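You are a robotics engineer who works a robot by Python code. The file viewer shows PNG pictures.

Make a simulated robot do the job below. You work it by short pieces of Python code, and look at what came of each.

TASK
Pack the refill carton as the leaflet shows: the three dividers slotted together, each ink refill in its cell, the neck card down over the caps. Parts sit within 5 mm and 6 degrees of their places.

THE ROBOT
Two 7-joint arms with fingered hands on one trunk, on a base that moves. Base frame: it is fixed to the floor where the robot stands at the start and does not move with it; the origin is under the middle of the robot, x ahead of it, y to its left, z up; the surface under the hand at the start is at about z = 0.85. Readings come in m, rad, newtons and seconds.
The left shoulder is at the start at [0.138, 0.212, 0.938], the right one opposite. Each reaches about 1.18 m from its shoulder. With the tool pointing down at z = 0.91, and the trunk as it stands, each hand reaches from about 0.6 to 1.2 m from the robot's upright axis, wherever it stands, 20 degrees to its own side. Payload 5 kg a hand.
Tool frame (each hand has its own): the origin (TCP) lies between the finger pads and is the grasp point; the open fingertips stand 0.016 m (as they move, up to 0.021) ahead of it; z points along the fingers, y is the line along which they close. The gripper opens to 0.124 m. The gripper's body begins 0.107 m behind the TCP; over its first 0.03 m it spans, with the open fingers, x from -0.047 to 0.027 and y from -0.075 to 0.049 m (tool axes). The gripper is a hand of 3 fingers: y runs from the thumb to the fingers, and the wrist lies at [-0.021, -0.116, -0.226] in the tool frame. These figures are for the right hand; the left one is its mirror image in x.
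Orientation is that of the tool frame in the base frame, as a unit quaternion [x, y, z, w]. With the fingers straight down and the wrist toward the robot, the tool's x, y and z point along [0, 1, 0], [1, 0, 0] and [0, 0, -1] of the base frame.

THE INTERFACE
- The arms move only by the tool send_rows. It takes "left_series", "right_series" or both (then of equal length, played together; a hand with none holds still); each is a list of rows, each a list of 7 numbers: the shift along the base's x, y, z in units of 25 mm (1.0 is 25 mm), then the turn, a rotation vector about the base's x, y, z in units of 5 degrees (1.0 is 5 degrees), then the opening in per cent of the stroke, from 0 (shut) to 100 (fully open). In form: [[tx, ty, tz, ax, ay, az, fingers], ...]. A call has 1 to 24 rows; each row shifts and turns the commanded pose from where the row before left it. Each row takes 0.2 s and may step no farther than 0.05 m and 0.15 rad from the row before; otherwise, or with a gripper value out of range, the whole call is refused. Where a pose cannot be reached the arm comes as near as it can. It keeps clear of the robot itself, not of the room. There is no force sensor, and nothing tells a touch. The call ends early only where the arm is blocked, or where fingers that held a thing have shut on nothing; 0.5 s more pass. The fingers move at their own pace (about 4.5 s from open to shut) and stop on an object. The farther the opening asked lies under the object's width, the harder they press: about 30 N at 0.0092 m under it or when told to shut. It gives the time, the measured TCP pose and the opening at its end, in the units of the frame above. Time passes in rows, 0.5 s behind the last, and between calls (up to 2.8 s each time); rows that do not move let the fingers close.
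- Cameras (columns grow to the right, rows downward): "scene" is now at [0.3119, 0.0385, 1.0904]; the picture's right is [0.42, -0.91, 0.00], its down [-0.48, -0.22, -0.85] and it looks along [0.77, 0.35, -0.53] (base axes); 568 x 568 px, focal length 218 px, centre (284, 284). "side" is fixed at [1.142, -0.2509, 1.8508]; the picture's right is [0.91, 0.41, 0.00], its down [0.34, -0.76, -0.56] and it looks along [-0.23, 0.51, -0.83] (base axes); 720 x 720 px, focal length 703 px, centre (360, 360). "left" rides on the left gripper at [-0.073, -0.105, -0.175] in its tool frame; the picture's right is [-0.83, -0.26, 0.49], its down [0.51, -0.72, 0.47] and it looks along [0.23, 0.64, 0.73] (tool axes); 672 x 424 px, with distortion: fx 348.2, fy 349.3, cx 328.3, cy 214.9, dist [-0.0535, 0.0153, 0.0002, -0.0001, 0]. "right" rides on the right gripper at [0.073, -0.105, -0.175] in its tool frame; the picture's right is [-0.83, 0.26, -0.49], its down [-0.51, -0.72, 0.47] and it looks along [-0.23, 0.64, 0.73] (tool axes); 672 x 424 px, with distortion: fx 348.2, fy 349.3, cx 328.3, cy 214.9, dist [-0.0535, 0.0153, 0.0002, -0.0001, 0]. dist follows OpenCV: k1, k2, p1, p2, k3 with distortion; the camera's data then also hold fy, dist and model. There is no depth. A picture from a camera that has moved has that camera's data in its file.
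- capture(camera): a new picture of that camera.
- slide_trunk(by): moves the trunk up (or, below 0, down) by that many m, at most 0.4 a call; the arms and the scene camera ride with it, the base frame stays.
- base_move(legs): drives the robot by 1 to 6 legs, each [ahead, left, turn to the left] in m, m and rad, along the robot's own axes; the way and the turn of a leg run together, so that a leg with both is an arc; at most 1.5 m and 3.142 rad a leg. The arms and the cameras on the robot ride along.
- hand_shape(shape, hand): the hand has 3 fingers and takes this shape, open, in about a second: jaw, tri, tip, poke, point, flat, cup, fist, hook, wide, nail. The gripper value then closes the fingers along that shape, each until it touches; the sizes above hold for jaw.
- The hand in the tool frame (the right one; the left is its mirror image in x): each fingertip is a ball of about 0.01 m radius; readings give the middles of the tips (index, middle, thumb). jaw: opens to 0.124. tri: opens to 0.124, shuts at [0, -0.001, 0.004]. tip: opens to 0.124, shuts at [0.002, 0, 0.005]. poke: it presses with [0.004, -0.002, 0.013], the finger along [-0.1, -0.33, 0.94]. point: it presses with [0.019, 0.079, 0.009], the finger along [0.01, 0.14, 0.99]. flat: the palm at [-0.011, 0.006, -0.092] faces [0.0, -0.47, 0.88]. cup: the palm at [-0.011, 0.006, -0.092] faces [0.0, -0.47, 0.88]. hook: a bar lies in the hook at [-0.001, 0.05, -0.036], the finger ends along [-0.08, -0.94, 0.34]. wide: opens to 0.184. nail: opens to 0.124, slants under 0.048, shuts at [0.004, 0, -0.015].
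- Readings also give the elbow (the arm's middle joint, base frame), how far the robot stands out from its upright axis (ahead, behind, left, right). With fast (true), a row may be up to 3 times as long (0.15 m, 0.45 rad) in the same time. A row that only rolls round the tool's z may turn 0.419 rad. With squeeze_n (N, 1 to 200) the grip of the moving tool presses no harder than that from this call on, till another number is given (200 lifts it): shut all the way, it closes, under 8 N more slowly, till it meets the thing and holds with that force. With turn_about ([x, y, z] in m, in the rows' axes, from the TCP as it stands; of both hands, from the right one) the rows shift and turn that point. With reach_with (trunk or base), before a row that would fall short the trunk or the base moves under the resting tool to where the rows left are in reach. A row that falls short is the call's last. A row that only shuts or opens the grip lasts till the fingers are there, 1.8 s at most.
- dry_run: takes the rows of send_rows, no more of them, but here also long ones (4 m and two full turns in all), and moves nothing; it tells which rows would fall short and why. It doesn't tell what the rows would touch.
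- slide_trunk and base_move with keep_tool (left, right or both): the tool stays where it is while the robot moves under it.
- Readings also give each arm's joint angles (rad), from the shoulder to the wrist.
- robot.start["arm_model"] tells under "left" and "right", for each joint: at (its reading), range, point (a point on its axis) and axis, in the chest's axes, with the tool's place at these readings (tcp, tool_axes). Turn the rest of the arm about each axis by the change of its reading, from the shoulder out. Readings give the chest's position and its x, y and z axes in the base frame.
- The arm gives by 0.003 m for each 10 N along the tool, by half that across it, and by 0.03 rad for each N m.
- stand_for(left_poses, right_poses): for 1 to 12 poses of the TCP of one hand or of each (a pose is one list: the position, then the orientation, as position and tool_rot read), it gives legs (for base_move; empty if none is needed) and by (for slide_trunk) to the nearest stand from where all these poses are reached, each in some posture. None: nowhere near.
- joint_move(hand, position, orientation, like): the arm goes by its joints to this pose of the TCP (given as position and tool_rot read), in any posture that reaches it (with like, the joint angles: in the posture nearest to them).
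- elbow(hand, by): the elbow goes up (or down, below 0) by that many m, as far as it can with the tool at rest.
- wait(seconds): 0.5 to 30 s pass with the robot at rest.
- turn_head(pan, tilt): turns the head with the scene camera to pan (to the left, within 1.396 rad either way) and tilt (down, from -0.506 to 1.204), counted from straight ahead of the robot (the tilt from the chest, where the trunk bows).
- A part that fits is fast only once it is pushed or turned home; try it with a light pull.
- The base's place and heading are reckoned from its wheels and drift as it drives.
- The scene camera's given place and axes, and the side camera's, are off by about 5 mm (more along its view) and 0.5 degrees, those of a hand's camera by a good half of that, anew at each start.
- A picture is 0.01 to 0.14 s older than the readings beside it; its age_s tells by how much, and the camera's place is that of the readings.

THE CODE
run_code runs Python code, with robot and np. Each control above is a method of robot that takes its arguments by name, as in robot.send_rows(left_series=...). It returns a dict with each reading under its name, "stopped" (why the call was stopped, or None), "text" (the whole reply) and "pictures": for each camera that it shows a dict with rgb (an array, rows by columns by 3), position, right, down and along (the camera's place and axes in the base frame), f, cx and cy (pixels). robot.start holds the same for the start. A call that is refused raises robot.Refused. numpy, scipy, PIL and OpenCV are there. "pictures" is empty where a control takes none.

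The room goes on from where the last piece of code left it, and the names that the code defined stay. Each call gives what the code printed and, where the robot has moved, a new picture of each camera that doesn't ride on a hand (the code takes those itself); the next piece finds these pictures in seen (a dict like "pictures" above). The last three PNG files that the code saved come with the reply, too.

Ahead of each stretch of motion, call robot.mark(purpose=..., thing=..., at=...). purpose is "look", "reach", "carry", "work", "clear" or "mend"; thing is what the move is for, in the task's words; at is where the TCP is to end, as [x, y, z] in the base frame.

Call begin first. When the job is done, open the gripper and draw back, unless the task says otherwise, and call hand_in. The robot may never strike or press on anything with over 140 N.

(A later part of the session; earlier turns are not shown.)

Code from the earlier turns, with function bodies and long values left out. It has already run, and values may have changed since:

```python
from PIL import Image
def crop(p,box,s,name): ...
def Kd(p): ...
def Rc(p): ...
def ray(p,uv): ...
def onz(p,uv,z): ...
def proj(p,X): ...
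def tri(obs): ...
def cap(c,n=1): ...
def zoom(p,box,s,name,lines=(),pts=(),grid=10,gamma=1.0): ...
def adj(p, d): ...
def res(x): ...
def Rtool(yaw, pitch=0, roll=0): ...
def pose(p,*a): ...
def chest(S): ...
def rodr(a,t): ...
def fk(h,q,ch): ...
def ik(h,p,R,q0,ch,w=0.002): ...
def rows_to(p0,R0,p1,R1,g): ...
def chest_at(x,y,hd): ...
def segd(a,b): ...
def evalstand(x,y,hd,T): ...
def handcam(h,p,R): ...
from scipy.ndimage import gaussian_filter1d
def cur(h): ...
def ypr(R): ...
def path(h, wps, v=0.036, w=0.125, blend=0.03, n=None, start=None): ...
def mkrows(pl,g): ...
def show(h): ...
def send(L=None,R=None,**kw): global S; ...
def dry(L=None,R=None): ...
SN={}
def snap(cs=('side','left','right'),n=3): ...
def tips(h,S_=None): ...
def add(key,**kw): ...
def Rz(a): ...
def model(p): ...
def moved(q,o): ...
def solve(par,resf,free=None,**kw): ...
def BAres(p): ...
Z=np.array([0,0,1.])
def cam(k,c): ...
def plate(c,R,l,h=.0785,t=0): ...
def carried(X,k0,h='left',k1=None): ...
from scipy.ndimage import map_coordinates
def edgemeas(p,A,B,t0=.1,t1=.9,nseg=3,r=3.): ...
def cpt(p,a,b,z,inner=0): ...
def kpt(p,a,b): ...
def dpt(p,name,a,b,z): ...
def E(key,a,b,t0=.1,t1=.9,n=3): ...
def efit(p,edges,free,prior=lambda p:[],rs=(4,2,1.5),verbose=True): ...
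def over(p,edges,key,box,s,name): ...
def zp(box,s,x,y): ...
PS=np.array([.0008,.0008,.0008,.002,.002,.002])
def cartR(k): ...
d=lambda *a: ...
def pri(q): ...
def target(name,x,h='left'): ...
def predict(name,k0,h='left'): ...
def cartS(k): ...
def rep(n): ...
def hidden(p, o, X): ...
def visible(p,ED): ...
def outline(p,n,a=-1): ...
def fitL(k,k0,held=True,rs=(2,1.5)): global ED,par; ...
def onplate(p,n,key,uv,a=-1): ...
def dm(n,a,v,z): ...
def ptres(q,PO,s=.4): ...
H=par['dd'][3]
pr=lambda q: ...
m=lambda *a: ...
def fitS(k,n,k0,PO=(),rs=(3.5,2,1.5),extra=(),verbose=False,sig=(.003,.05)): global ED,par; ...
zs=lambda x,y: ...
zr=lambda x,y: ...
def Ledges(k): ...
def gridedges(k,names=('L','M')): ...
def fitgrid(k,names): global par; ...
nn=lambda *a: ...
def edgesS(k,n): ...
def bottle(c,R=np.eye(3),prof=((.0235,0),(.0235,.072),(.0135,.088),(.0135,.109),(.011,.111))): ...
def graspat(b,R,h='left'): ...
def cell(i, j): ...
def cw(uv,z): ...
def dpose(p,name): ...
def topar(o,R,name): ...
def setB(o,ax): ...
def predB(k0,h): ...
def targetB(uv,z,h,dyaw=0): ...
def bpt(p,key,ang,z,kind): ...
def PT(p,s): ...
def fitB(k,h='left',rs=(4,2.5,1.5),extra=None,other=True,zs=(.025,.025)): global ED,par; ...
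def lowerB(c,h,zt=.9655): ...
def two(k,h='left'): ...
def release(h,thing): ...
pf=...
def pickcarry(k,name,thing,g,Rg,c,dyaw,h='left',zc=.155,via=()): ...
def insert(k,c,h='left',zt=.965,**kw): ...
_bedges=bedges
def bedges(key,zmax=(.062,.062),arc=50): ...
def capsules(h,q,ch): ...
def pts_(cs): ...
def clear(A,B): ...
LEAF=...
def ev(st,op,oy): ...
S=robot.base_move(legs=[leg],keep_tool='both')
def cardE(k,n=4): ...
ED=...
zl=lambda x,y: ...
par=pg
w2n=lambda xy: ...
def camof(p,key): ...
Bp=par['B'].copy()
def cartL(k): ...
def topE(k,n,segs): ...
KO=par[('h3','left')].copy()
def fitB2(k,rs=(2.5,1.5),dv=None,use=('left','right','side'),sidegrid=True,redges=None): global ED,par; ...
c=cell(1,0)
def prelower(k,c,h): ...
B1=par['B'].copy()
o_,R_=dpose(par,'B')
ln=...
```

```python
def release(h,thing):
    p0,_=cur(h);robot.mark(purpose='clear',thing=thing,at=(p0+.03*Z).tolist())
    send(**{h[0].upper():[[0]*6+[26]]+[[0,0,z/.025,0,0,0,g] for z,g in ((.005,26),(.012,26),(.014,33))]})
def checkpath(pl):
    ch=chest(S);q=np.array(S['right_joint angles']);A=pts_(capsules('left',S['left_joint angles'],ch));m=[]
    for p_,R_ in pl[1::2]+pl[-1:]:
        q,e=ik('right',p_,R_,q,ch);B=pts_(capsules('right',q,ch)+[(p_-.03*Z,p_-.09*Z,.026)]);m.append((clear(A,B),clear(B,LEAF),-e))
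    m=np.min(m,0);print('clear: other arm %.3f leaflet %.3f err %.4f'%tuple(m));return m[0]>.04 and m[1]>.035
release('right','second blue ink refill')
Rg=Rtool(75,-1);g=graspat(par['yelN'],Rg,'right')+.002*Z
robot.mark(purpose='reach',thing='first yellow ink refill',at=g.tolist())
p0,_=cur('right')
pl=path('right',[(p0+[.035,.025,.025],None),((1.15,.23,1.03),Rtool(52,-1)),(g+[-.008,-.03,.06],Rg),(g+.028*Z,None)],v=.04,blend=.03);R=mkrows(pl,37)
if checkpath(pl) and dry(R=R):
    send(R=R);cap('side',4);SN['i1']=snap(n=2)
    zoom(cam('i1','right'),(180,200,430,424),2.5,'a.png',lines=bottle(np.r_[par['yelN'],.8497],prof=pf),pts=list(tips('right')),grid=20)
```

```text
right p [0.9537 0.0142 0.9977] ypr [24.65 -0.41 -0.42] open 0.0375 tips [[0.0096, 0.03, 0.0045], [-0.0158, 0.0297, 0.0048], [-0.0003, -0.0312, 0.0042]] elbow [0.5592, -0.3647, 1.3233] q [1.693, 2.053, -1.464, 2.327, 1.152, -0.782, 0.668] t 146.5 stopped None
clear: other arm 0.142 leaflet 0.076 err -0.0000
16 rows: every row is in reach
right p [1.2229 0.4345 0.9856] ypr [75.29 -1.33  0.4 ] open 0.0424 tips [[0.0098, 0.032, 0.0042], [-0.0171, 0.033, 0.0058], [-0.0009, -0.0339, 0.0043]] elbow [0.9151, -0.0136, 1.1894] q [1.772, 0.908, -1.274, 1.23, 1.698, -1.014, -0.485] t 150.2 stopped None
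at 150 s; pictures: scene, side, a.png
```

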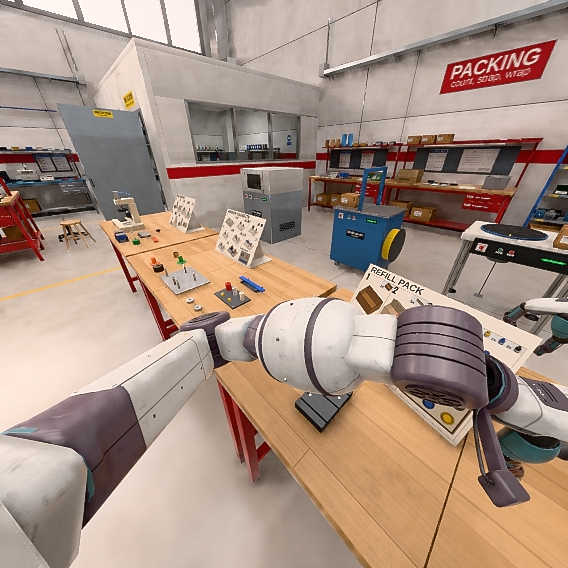

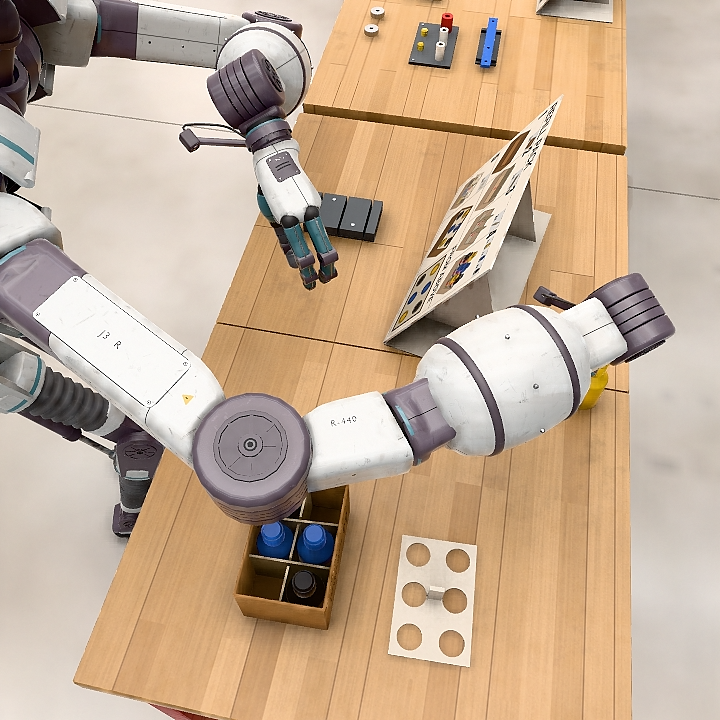

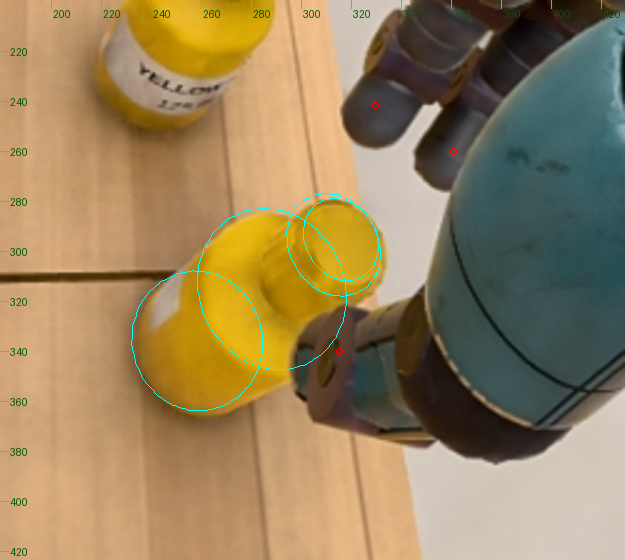

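```python
b=onz(cam('i1','right'),(314.7,296.7),.8497+.1109)[:2];print(b-par['yelN']);par['yelN']=b
g=graspat(par['yelN'],Rg,'right')+.002*Z
c=cell(1,1);print(c)
pickcarry('i','yelN','first yellow ink refill',g,Rg,c,-45,'right',zc=.15,via=[((1.17,.27,1.105),Rtool(58,-1))])
Bp=par['B'].copy()
def viewB(k):
    o_,R_=dpose(par,'B');ln=bottle(o_,R_,pf[:1])+[[dpt(par,n,0,-1,1),dpt(par,n,0,1,1)] for n in 'LMN']+[[cpt(par,a,b,1) for a,b in((1,1),(1,-1),(-1,-1),(-1,1),(1,1))]]
    par.setdefault((k,'left'),KO.copy())
    zoom(cam(k,'right'),(90,200,400,424),3,'a.png',lines=ln,grid=20,gamma=.7)
    zoom(cam(k,'side'),(220,450,370,640),5,'b.png',lines=ln,gamma=.7)
    zoom(cam(k,'left'),(345,30,555,240),4,'c.png',lines=ln[:1]+ln[-1:],grid=20)
viewB('i3')
```

```text
[-0.001  -0.0014]
[0.0284 0.0569]
right p [1.2197 0.4365 0.9548] ypr [74.71 -1.28 -0.06] open 0.0185 tips [[0.0083, 0.0162, 0.0049], [-0.0142, 0.0203, 0.0052], [0.0014, -0.021, 0.0042]] elbow [0.9121, -0.0166, 1.1808] q [1.73, 0.906, -1.276, 1.243, 1.669, -0.969, -0.475] t 153.2 stopped None
22 rows: every row is in reach
right p [0.9384 0.0641 1.0666] ypr [29.75 -0.8  -0.46] open 0.0177 tips [[0.009, 0.0152, 0.0044], [-0.0161, 0.022, 0.006], [0.0014, -0.0192, 0.003]] elbow [0.5751, -0.3617, 1.2911] q [1.859, 1.998, -1.384, 2.382, 1.3, -0.986, 0.583] t 158.1 stopped None
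B mm [ 27.6  56.7 111.8] deg [-0.51  0.36  0.  ]
at 158 s; pictures: scene, side, a.png, b.png, c.png
```

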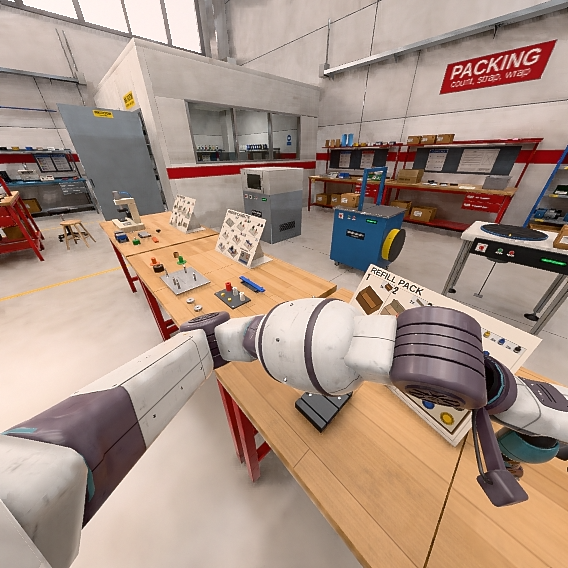

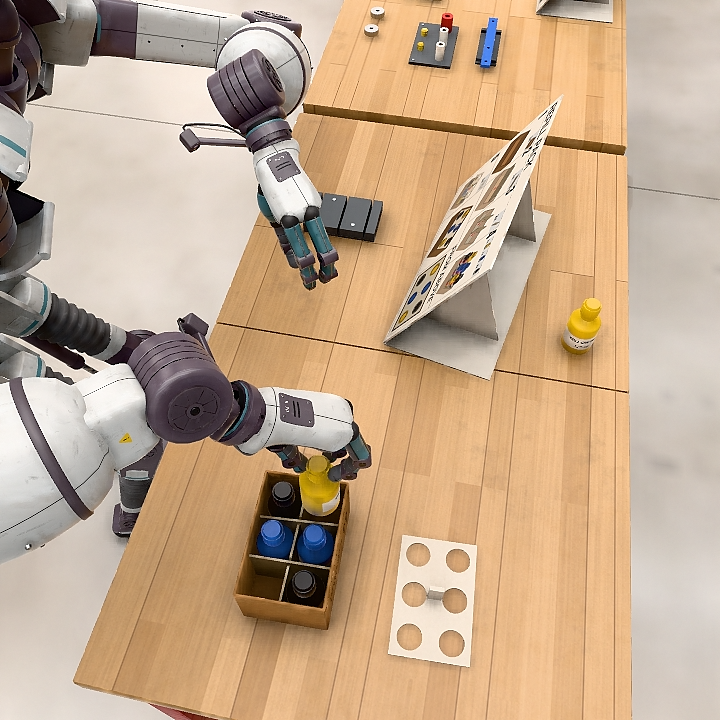

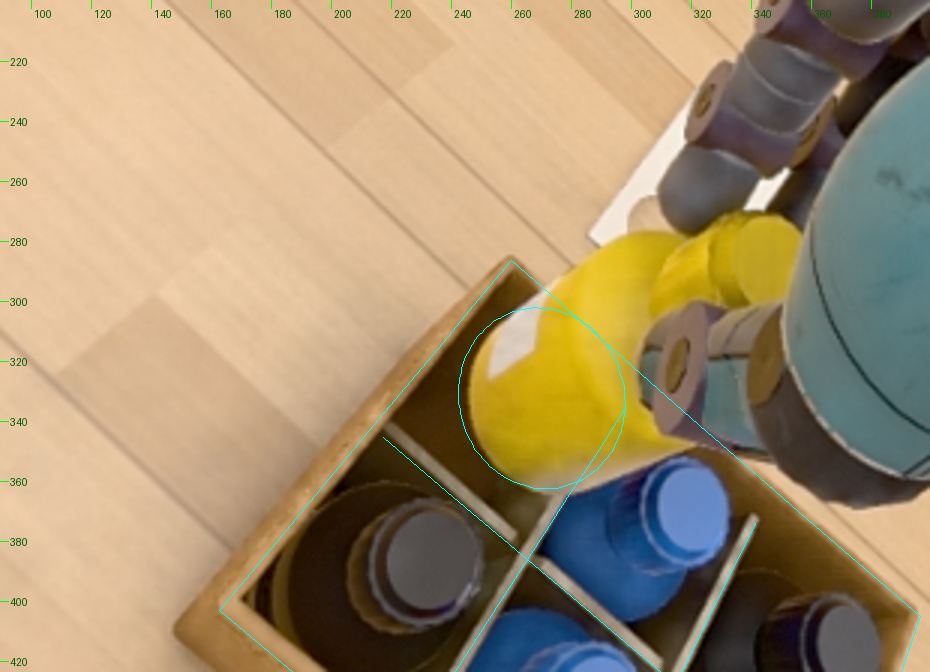

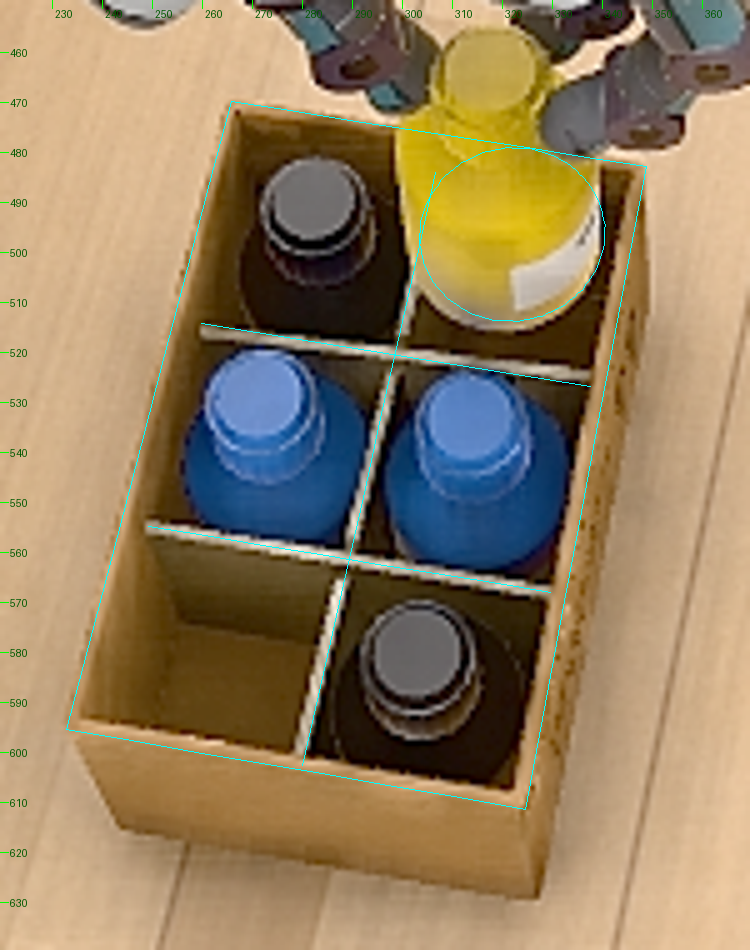

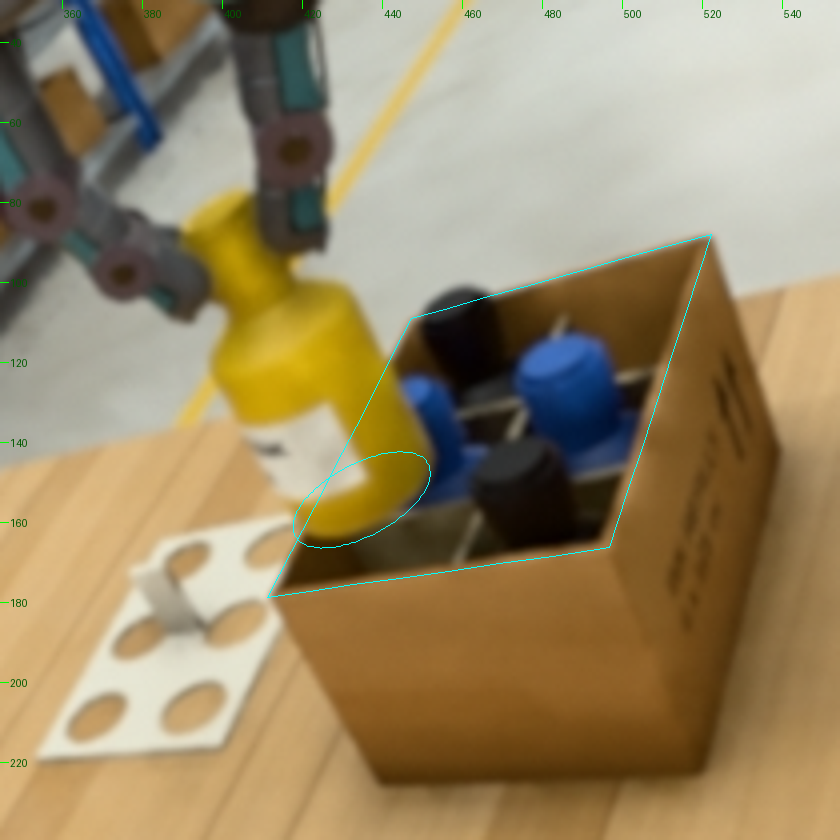

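```python
def fitG(k,E0,rs=(1.5,1.2),pre=None):
    global par
    kl,kr=(k,'left'),(k,'right');p=dict(par);p[kl]=KO.copy();p.setdefault(kr,np.zeros(6));c1=p['cart'].copy();g0={n:p[n].copy() for n in 'LMN'}
    if pre: p,sd,s=solve(p,lambda q:np.r_[ptres(q,pre),q[kr]/PS/2],[kr])
    pr0=lambda q:np.r_[q[kl]/PS,q[kr]/PS/2,(q['cart']-c1)/[.003,.003,.03,5e-5,5e-5,5e-5],np.concatenate([(q[n]-np.r_[g0[n][:2],.0043,0,0,g0[n][5]])/[.001,.001,.0003,.004,.004,.03] for n in 'LMN']),[(q[n][0]-q['L'][0]+q['L'][5]*q[n][1])/.0003 for n in 'MN'],[(abs(q[n][1]-q['L'][1])-.0284)/.0003 for n in 'MN']]
    par,sd=efit(p,E0,['cart',kl,kr,'L','M','N'],pr0,rs=rs,verbose=False)
    print('cart',par['cart'][:2],np.degrees(par['cart'][2]).round(2),par[kr]);[rep(n) for n in 'LMN']
def fitBB(k,E0,EB,rs=(2,1.5)):
    global par,ED
    x0=par['B'].copy();EB=visible(par,EB)
    par,sd=efit(par,EB,['B'],lambda q:(q['B']-x0)/[.003,.003,.0015,.02,.02,.001],rs=rs,verbose=False);ED=E0+EB
    rep('B');print('sd',sd['B'][:3]*1000,np.degrees(sd['B'][3:5]))
    o_,R=dpose(par,'B');ims=[]
    for key in [(k,c_) for c_ in ('right','left','side')]:
        c_=camof(par,key);u,v=proj(c_,o_+.02*Z)[0].astype(int);w=70 if key[1]=='right' else 45
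        zoom(c_,(u-w,v-w,u+w,v+w),210/w,'t.png',lines=[[PT(par,e[1])+t*(PT(par,e[2])-PT(par,e[1])) for t in e[3:5]] for e in ED if e[0]==key],grid=0,gamma=.7);ims.append(np.array(Image.open('t.png').resize((420,420))))
    import os;os.remove('t.png');Image.fromarray(np.hstack(ims)).save('a.png')
def cell(i,j):
    u0,v0=i*.0286,j*.057;Lu=par['L'][0]-par['L'][5]*v0;f=lambda n:par[n][1]+par[n][5]*u0
    v={1:(f('N')+.0015+.0841)/2,0:(f('N')+f('M'))/2,-1:(f('M')-.0015-.0841)/2}[j]
    return np.array([(Lu+i*.0015+i*.05565)/2,v])
def E0_(k):
    kl,kr,ks=[(k,c_) for c_ in ('left','right','side')]
    return cartL(kl)[:6]+cardE(kl,1)+cartS(ks)+topE(ks,'M',((.05,.2),(.35,.45),(.55,.65),(.85,.95)))+topE(ks,'N',((.05,.4),(.6,.95)))+topE(ks,'L',((.24,.29),(.4,.6),(.73,.92)))+topE(kr,'L',((.07,.27),(.42,.6)))+topE(kr,'N',((.35,.45),(.58,.75)))+topE(kr,'M',((.05,.4),))
kl,kr,ks=[('i3',c_) for c_ in ('left','right','side')]
par['N'][5]=np.radians(2.7);par['L'][5]=np.radians(-.8);zr=lambda x,y:zp((90,200),3,x,y)
pre=[(kr,dm('L',0,.0347,H),zr(514,538)),(kr,dm('L',0,.0221,H),zr(539,559)),(kr,m(0,1,1),zr(754,517)),(kr,('k',-1,1),zr(587,236)),(kr,('c',1,1,1),zr(511,252)),(kr,('c',-1,1,1,1),zr(241,600))]
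fitG('i3',E0_('i3'),pre=pre);c=cell(1,1);print(c)
par['B'][:3]+=[-.001,-.003,.001]
fitBB('i3',E0_('i3'),bedges(kl)+bedges(ks,(.05,.05),70)+_bedges(kr,(.05,.05),60),rs=(2.5,1.5))
```

```text
cart [ 0.9284 -0.0014] 15.35 [-0.      0.001  -0.0005 -0.0023 -0.0002 -0.0005]
L mm [-0.2 -0.3  4.3] deg [ 0.    0.04 -1.1 ]
M mm [ -0.8 -28.8   4.3] deg [ 0.08 -0.    0.1 ]
N mm [ 0.2 28.2  4.3] deg [-0.08 -0.    2.7 ]
[0.029  0.0576]
B mm [ 26.5  52.6 112.8] deg [ 0.1   1.24 -0.  ]
sd [0.141  0.1603 0.2358] [0.5316 0.408 ]
at 158 s; pictures: a.png
```

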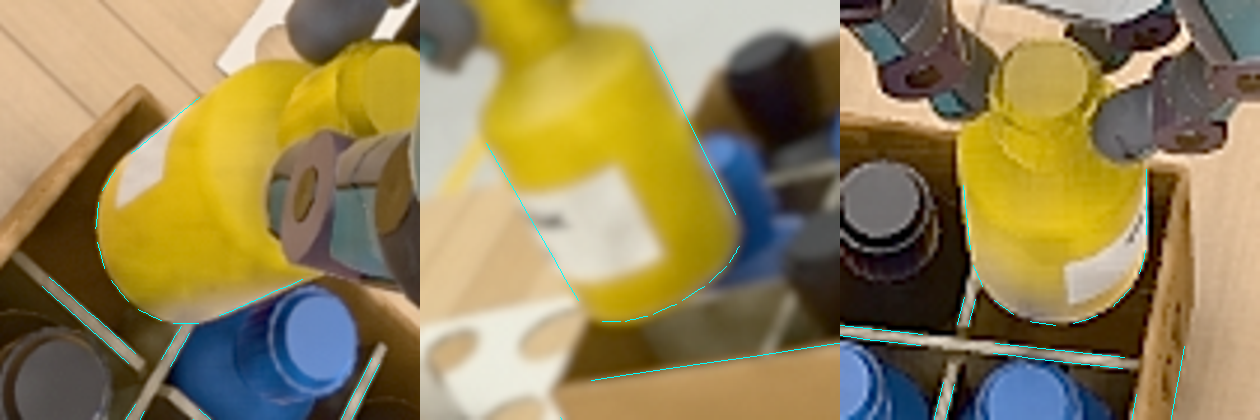

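```python
prelower('i',c,'right');B1=par['B'].copy()
kl,kr,ks=[('i4',c_) for c_ in ('left','right','side')]
def lockR(k,E0):
    # coarse search of the right camera's pose on the bright divider tops
    kr=(k,'right');img=gaussian_filter1d(gaussian_filter1d(SN[k]['right']['rgb'].astype(float).min(2),.7,axis=0),.7,axis=1)
    X=np.concatenate([[PT(par,e[1][:2]+(0,)+e[1][3:])+t*(PT(par,e[2])-PT(par,e[1])) for t in np.linspace(e[3],e[4],10)] for e in E0 if e[0]==kr and e[1][0]=='d'])
    par[kr]=np.zeros(6);c_=camof(par,kr);best=None
    for dx in np.arange(-.005,.0051,.0004):
        for dy in np.arange(-.005,.0051,.0004):
            uv=proj(c_,X-[dx,dy,0]);sc=map_coordinates(img,[uv[:,1],uv[:,0]],order=1,mode='nearest').mean()
            if best is None or sc>best[0]:best=(sc,dx,dy)
    par[kr]=np.r_[Rc(c_).T@[best[1],best[2],0],0,0,0];print('lock',np.round(best,4))
lockR('i4',E0_('i4'));fitG('i4',E0_('i4'));c=cell(1,1);print(c)
fitBB('i4',E0_('i4'),bedges(kl)+bedges(ks,(.05,.05),70)+_bedges(kr,(.05,.05),60),rs=(2.5,1.5))
```

```text
right p [0.9384 0.0685 1.0424] ypr [29.75 -1.81 -0.14] open 0.0177 tips [[0.009, 0.0152, 0.0044], [-0.0161, 0.022, 0.006], [0.0014, -0.0192, 0.003]] elbow [0.5757, -0.3641, 1.2925] q [1.836, 1.998, -1.44, 2.395, 1.215, -0.918, 0.632] t 159.5 stopped None
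B mm [29.3 57.9 88.6] deg [ 0.35 -0.09  0.  ]
lock [95.6626 -0.001  -0.001 ]
cart [ 0.9284 -0.0013] 15.4 [ 0.      0.001  -0.0003 -0.0016 -0.0004 -0.0007]
L mm [-0.2 -0.3  4.3] deg [ 0.02  0.02 -1.19]
M mm [ -0.8 -28.8   4.3] deg [ 0.09 -0.01  0.03]
N mm [ 0.4 28.2  4.3] deg [-0.09 -0.    2.69]
[0.0291 0.0576]
B mm [29.  58.  89.6] deg [-0.   -0.33 -0.  ]
sd [0.1829 0.1685 0.381 ] [0.4131 0.4175]
at 160 s; pictures: scene, side, a.png
```

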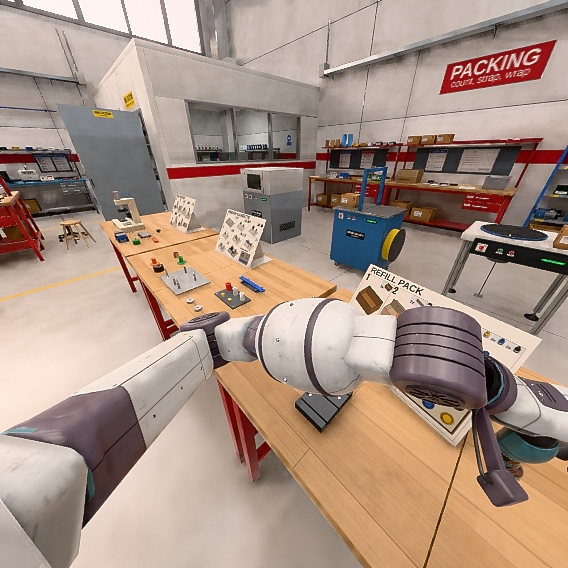

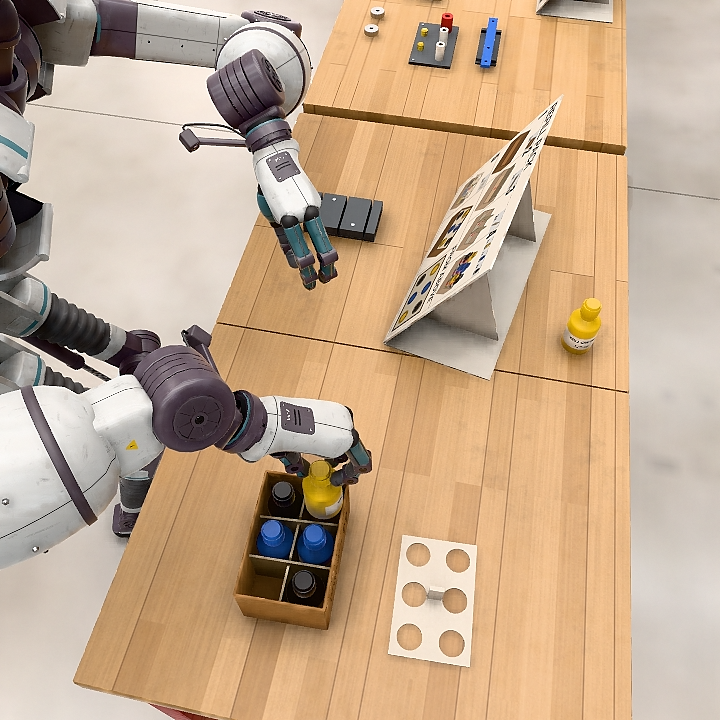

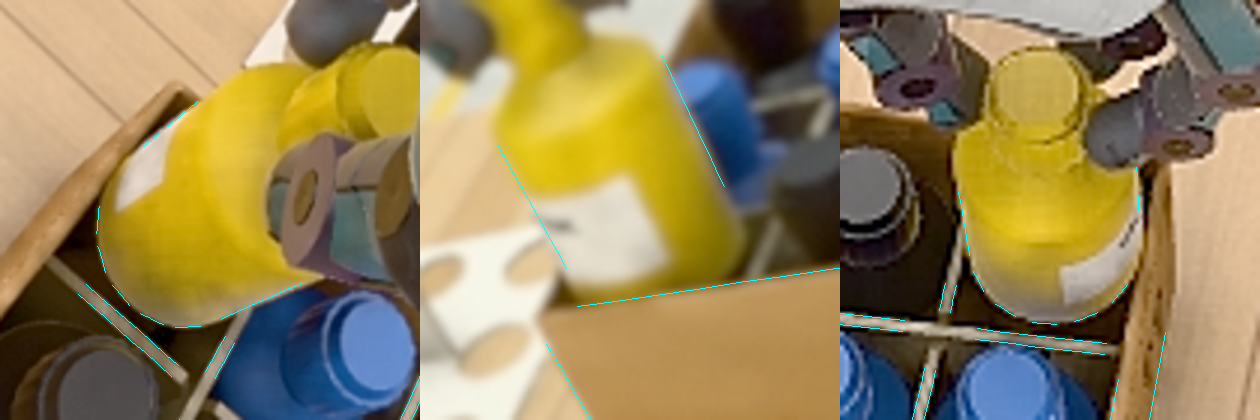

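```python
lowerB(c,'right',.9665);SN['i5']=snap(('left','right'),n=1);two('i5','right')
```

```text
right p [0.9395 0.0684 0.9681] ypr [29.85 -1.41 -0.38] open 0.0181 tips [[0.0094, 0.0155, 0.0031], [-0.0154, 0.0198, 0.0043], [0.0013, -0.0208, 0.0037]] elbow [0.5917, -0.3591, 1.2911] q [1.808, 1.963, -1.616, 2.377, 1.009, -0.801, 0.731] t 161.8 stopped None
at 162 s; pictures: scene, side, b.png
```

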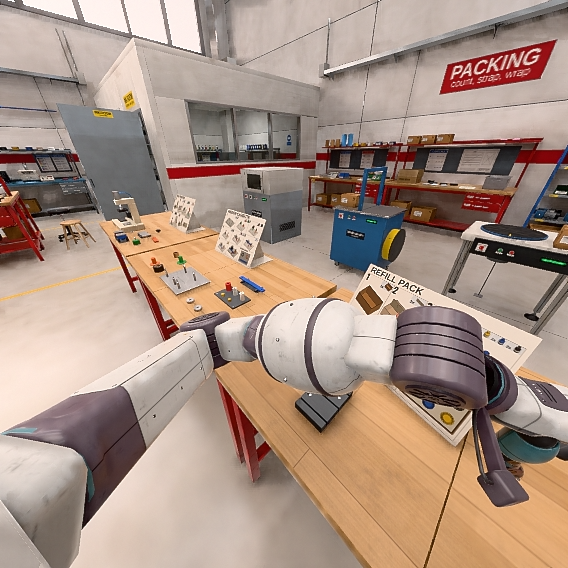

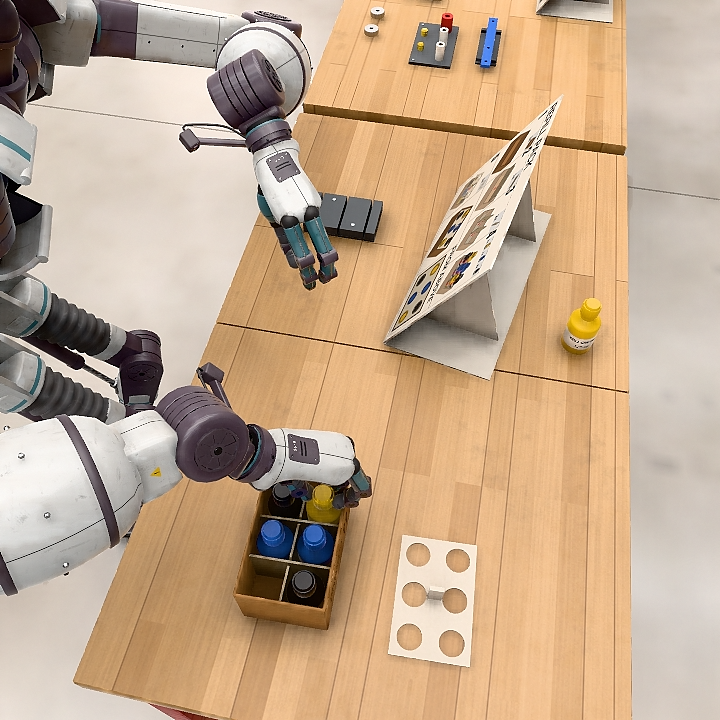

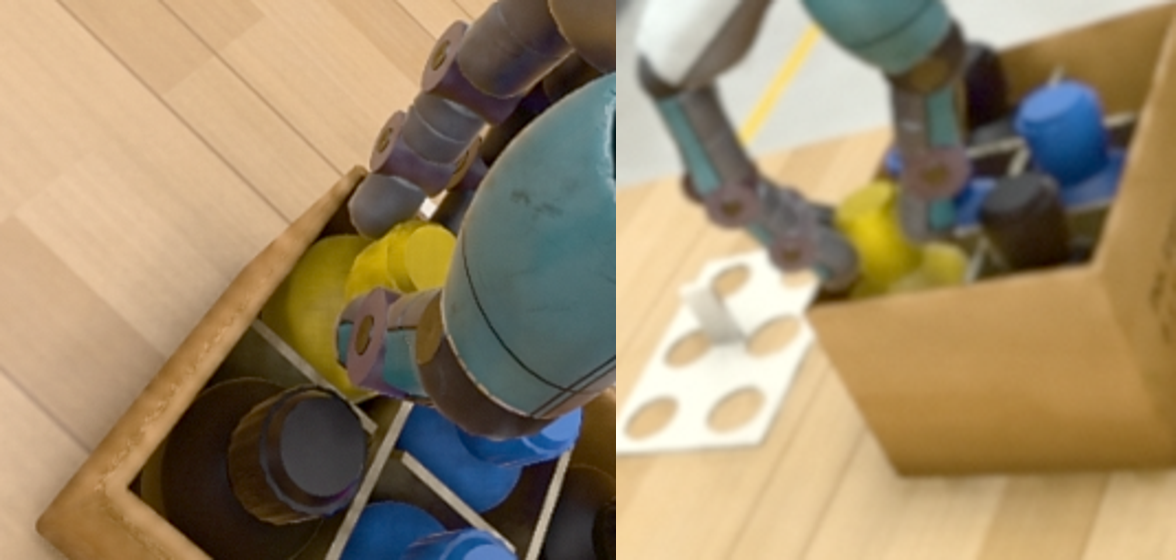

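```python
release('right','first yellow ink refill')
Rg=Rtool(98,-1);g=graspat(par['yelF'],Rg,'right')+.002*Z
robot.mark(purpose='reach',thing='second yellow ink refill',at=g.tolist())
p0,_=cur('right')
pl=path('right',[(p0+[.035,.02,.025],None),((1.16,.25,1.04),Rtool(65,-1)),((1.2,.41,1.04),Rtool(92,-1)),(g+[0,-.02,.065],Rg),(g+.028*Z,None)],v=.04,blend=.03);R=mkrows(pl,37)
if checkpath(pl+[(g,Rg)]) and dry(R=R+[rows_to(*pl[-1],g,Rg,37)]):
    send(R=R);cap('side',4);SN['j1']=snap(n=2)
    zoom(cam('j1','right'),(180,200,430,424),2.5,'a.png',lines=bottle(np.r_[par['yelF'],.8497],prof=pf),pts=list(tips('right')),grid=20)
    checkpath([cur('right'),(g,Rg)])
```

```text
right p [0.9374 0.0677 0.9985] ypr [29.75 -1.47 -0.47] open 0.0408 tips [[0.0092, 0.0294, 0.0051], [-0.0166, 0.0301, 0.0041], [-0.0007, -0.0308, 0.0033]] elbow [0.5814, -0.3628, 1.298] q [1.808, 1.983, -1.532, 2.388, 1.1, -0.846, 0.684] t 163.8 stopped None
clear: other arm 0.112 leaflet 0.054 err -0.0000
19 rows: every row is in reach
right p [1.1834 0.5398 0.9812] ypr [97.79 -1.08  0.62] open 0.0461 tips [[0.0089, 0.0323, 0.0052], [-0.0155, 0.0328, 0.0051], [0.0, -0.0341, 0.0031]] elbow [0.9299, 0.091, 1.2054] q [1.845, 0.691, -1.363, 1.023, 1.915, -1.138, -0.888] t 167.9 stopped None
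clear: other arm 0.113 leaflet 0.054 err -0.0000
at 168 s; pictures: scene, side, a.png
```

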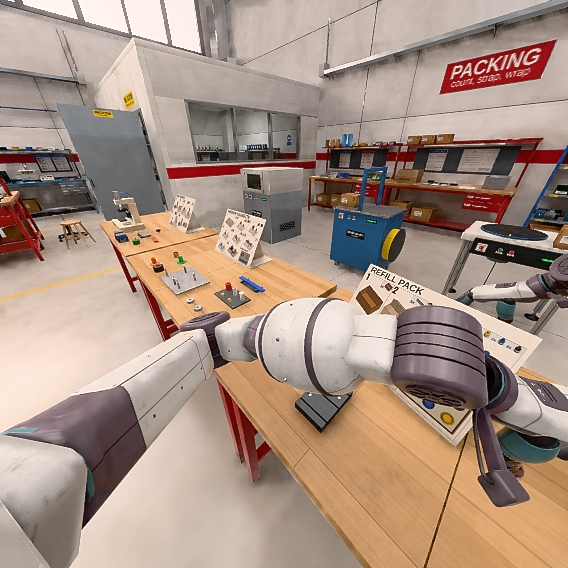

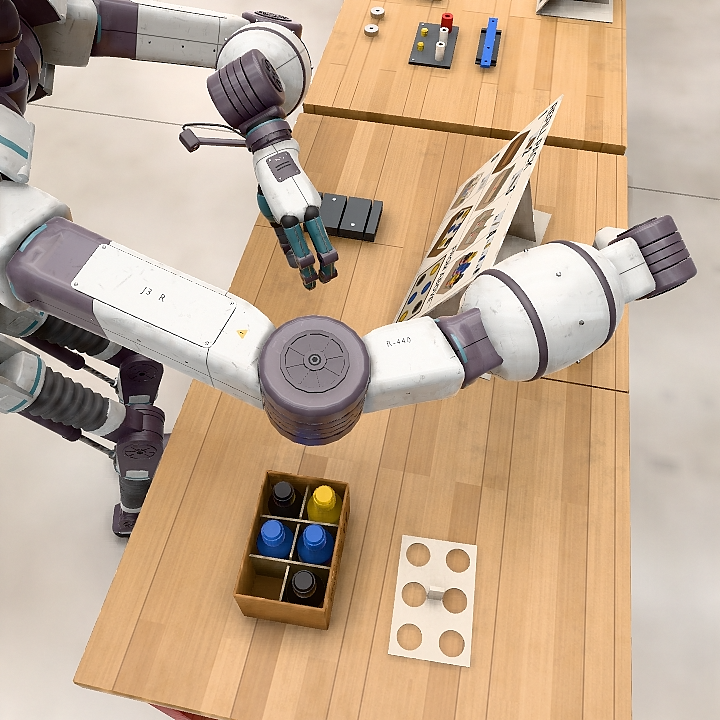

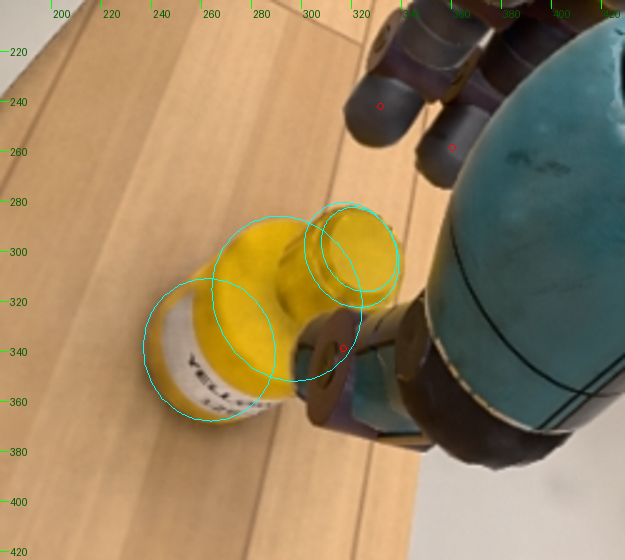

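```python
hc=adj(handcam('right',*cur('right')),par['Dright'])
b=(onz(hc,(323.9,300.3),.9606)[:2]+onz(cam('j1','right'),(323.9,300.3),.9606)[:2])/2;print(b-par['yelF']);par['yelF']=b
g=graspat(par['yelF'],Rg,'right')+.002*Z+Rg.apply([.0005,0,0])
E0=[e for e in E0_('j1') if e[0][1]!='right'];fitG('j1',E0)
c=cell(-1,-1);print(c)
pickcarry('j','yelF','second yellow ink refill',g,Rg,c,-68,'right',zc=.155,via=[((1.195,.42,1.11),Rtool(92,-1)),((1.15,.25,1.115),Rtool(65,-1))])
Bp=par['B'].copy();viewB('j3')
```

```text
[0.0012 0.0005]
cart [ 0.9285 -0.0013] 15.34 [-0.  0. -0. -0. -0.  0.]
L mm [-0.2 -0.1  4.3] deg [ 0.    0.   -1.11]
M mm [ -0.7 -28.6   4.3] deg [ 0.04 -0.    0.14]
N mm [ 0.4 28.4  4.3] deg [-0.08  0.01  1.67]
[-0.0292 -0.0571]
right p [1.1852 0.5387 0.9563] ypr [98.26 -0.92  0.05] open 0.0219 tips [[0.0085, 0.0204, 0.005], [-0.0164, 0.0187, 0.0049], [0.0004, -0.0217, 0.0028]] elbow [0.9246, 0.096, 1.19] q [1.813, 0.681, -1.356, 1.002, 1.904, -1.122, -0.922] t 170.8 stopped None
28 rows: every row is in reach
right p [ 0.9154 -0.0643  1.0672] ypr [30.41 -0.84 -0.31] open 0.0219 tips [[0.0082, 0.0188, 0.0045], [-0.016, 0.0185, 0.0048], [-0.0006, -0.0224, 0.0027]] elbow [0.4505, -0.3822, 1.2613] q [2.021, 2.257, -1.496, 2.302, 1.522, -0.981, 0.152] t 177.5 stopped None
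B mm [-26.8 -60.7 110.9] deg [-0.37 -0.01  0.  ]
at 178 s; pictures: scene, side, a.png, b.png, c.png
```

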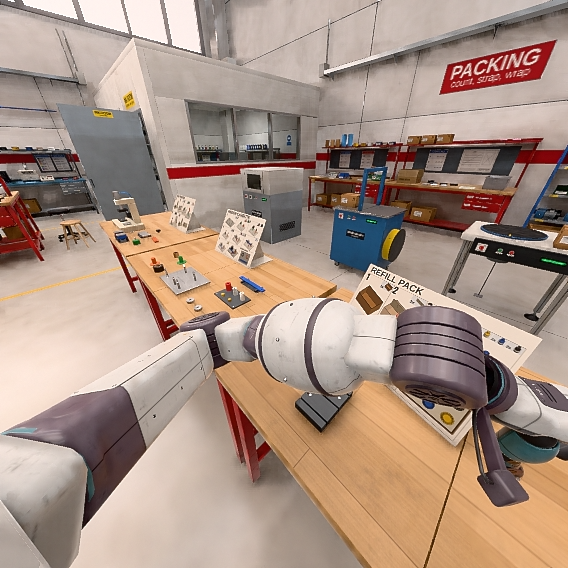

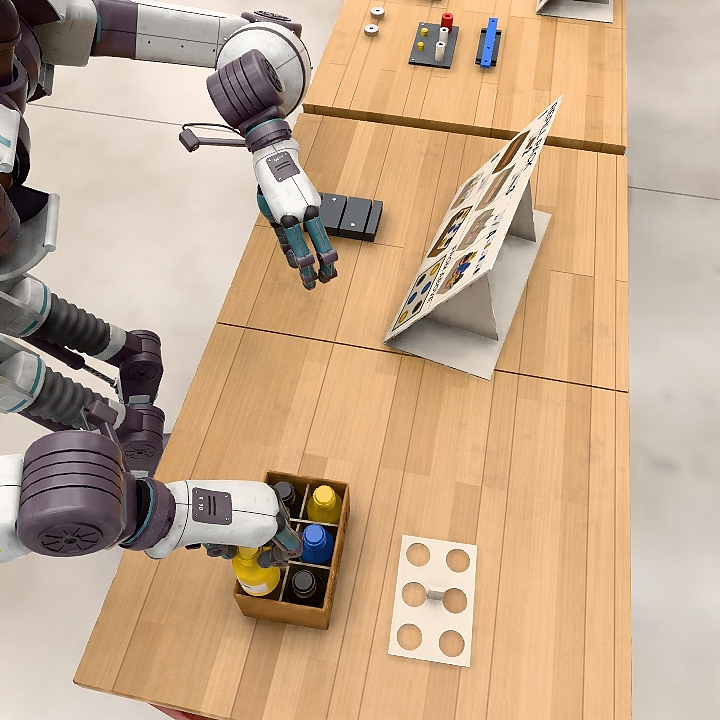

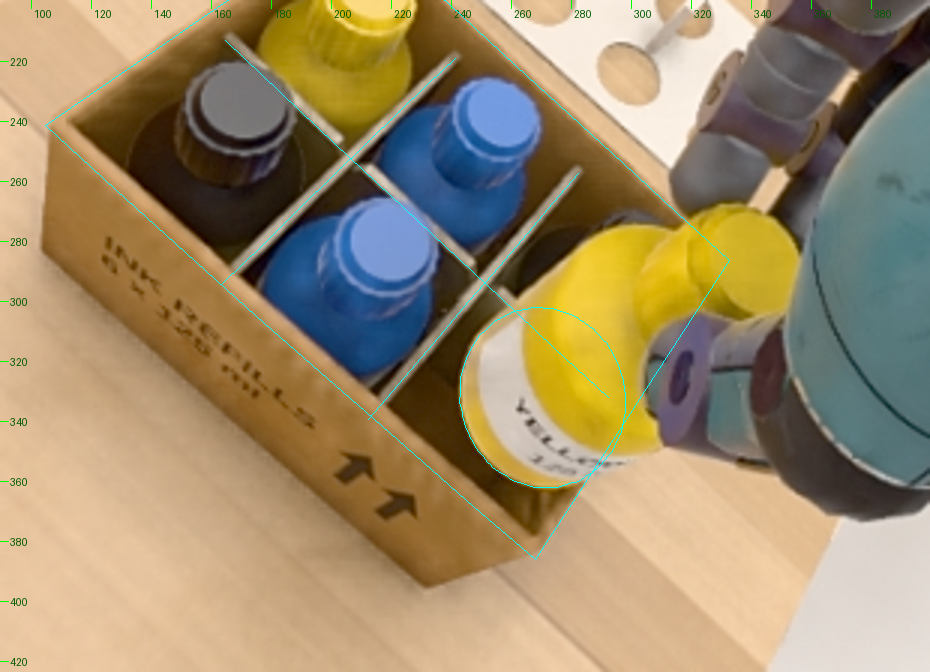

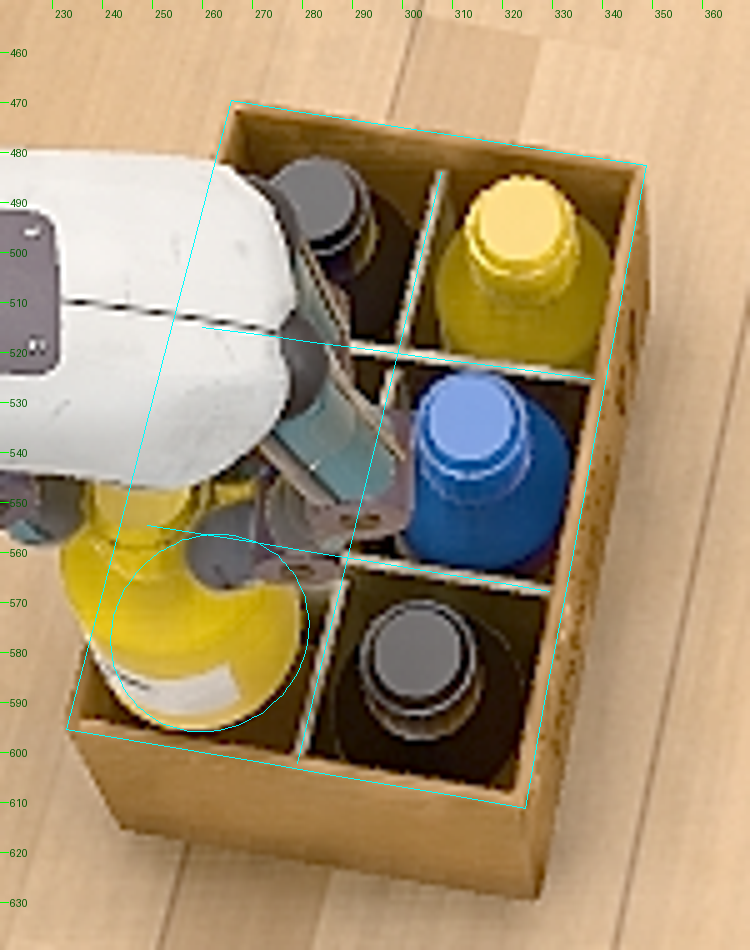

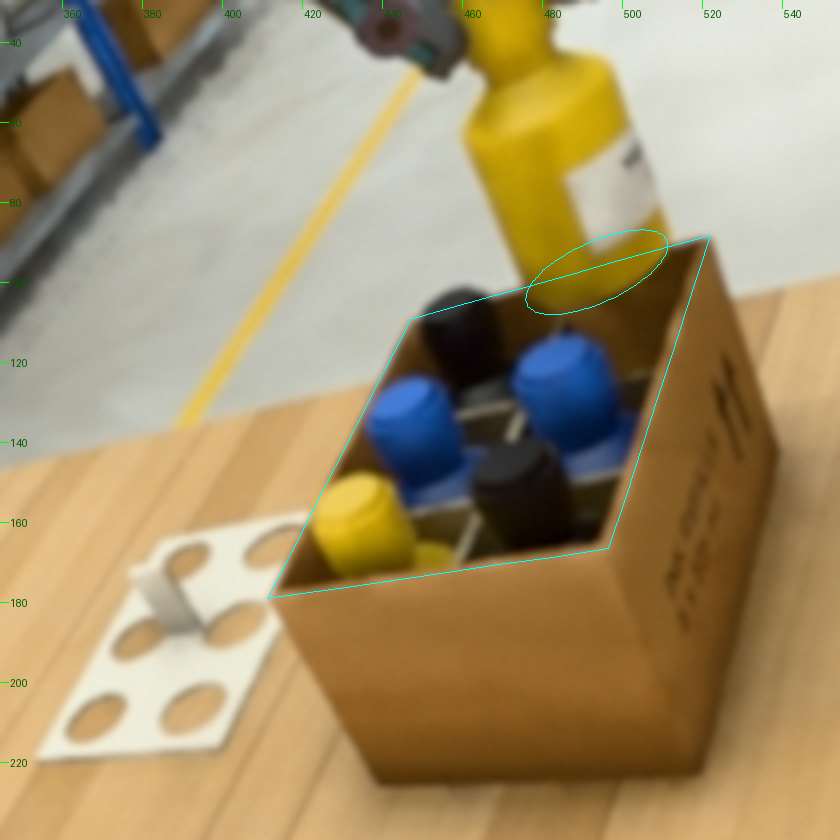

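```python
def E0_(k):
    kl,kr,ks=[(k,c_) for c_ in ('left','right','side')]
    return cartL(kl)[:6]+cardE(kl,1)+cartS(ks)[:3]+cartS(ks)[4:]+topE(ks,'M',((.05,.4),))+topE(ks,'N',((.05,.4),))+topE(ks,'L',((.05,.27),(.73,.92)))+topE(kr,'L',((.2,.27),(.52,.6)))+topE(kr,'N',((.05,.45),(.58,.85)))+topE(kr,'M',((.05,.4),(.55,.85)))+[E(kr,('c',-1,1,0),('c',-1,-1,0)),E(kr,('c',-1,1,0),('c',-1,1,1)),E(kr,('c',-1,-1,0),('c',-1,-1,1))]
def fitall(k):
    kl,kr,ks=[(k,c_) for c_ in ('left','right','side')]
    lockR(k,E0_(k));fitG(k,E0_(k))
    fitBB(k,E0_(k),bedges(kl)+bedges(ks,(.04,.04),70)+_bedges(kr,(.05,.05),60),rs=(2.5,1.5))
par['B'][0]-=.0012
fitall('j3');c=cell(-1,-1);print(c)
prelower('j',c,'right');fitall('j4')
```

```text
lock [107.3561  -0.0014  -0.001 ]
cart [ 0.9285 -0.0014] 15.36 [-0.0004  0.0015 -0.0026  0.0023  0.0019 -0.0012]
L mm [-0.  -0.   4.5] deg [-0.01  0.04 -1.12]
M mm [ -0.6 -28.5   4.3] deg [0.06 0.   0.21]
N mm [ 0.5 28.5  4.3] deg [-0.09 -0.    1.69]
B mm [-28.7 -61.1 112.5] deg [-0.82  0.   -0.  ]
sd [0.1339 0.1406 0.2044] [0.3438 0.3507]
[-0.0291 -0.0571]
right p [ 0.9132 -0.0599  1.0465] ypr [30.41 -1.01  0.31] open 0.0219 tips [[0.0082, 0.0188, 0.0045], [-0.016, 0.0185, 0.0048], [-0.0006, -0.0224, 0.0027]] elbow [0.4512, -0.3807, 1.259] q [2.028, 2.257, -1.56, 2.307, 1.485, -0.935, 0.161] t 179.0 stopped None
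B mm [-29.7 -55.1  91.7] deg [ 0.05 -0.01  0.  ]
lock [106.8468  -0.0006  -0.0002]
cart [ 0.9284 -0.0014] 15.35 [-0.0006  0.001  -0.0009  0.0026  0.0018 -0.0016]
L mm [ 0.1 -0.   4.6] deg [ 0.    0.02 -1.12]
M mm [ -0.5 -28.5   4.3] deg [ 0.08 -0.    0.12]
N mm [ 0.6 28.5  4.3] deg [-0.08  0.    1.7 ]
B mm [-29.  -56.2  90.8] deg [0.68 0.47 0.  ]
sd [0.1721 0.1505 0.4331] [0.4168 0.3958]
at 179 s; pictures: scene, side, a.png
```

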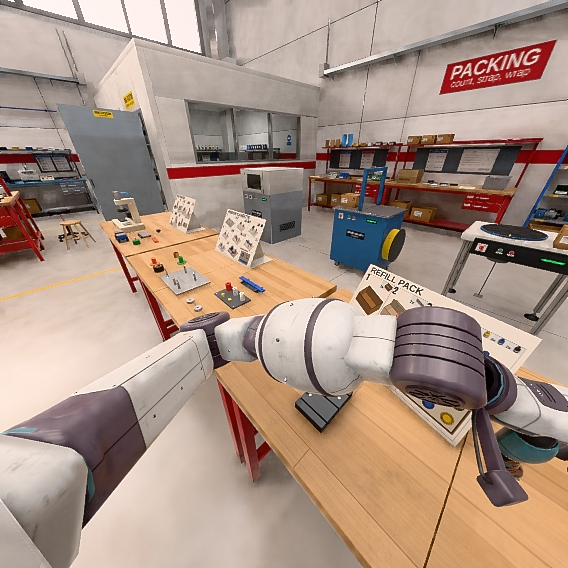

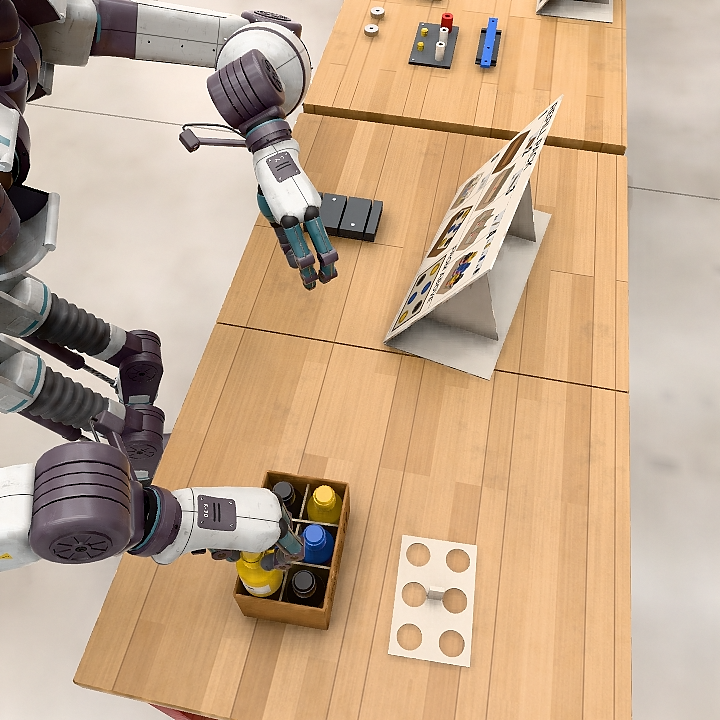

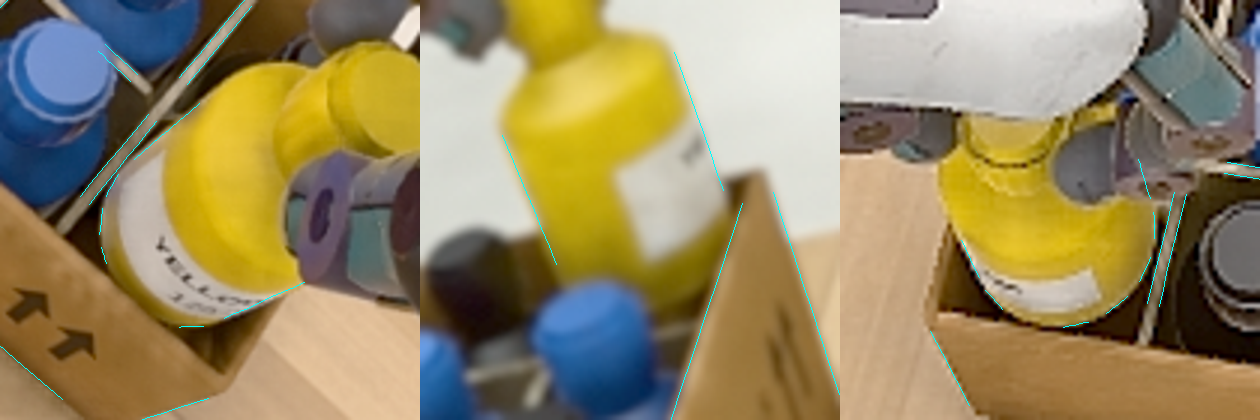

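```python
par['B'][3:]*=.5
lowerB(c,'right',.968);SN['j5']=snap(n=1);two('j5','right')
zoom(SN['g1']['right'],(150,255,250,345),9,'a.png')
zoom(SN['a0']['left'],(530,25,620,95),9,'c.png')
```

```text
right p [ 0.9122 -0.0603  0.9671] ypr [30.26 -1.24 -0.08] open 0.0213 tips [[0.0082, 0.0188, 0.0045], [-0.016, 0.0185, 0.0048], [-0.0009, -0.0219, 0.0032]] elbow [0.453, -0.384, 1.2512] q [2.014, 2.251, -1.751, 2.302, 1.325, -0.777, 0.195] t 181.3 stopped None
at 181 s; pictures: scene, side, b.png, a.png, c.png
```

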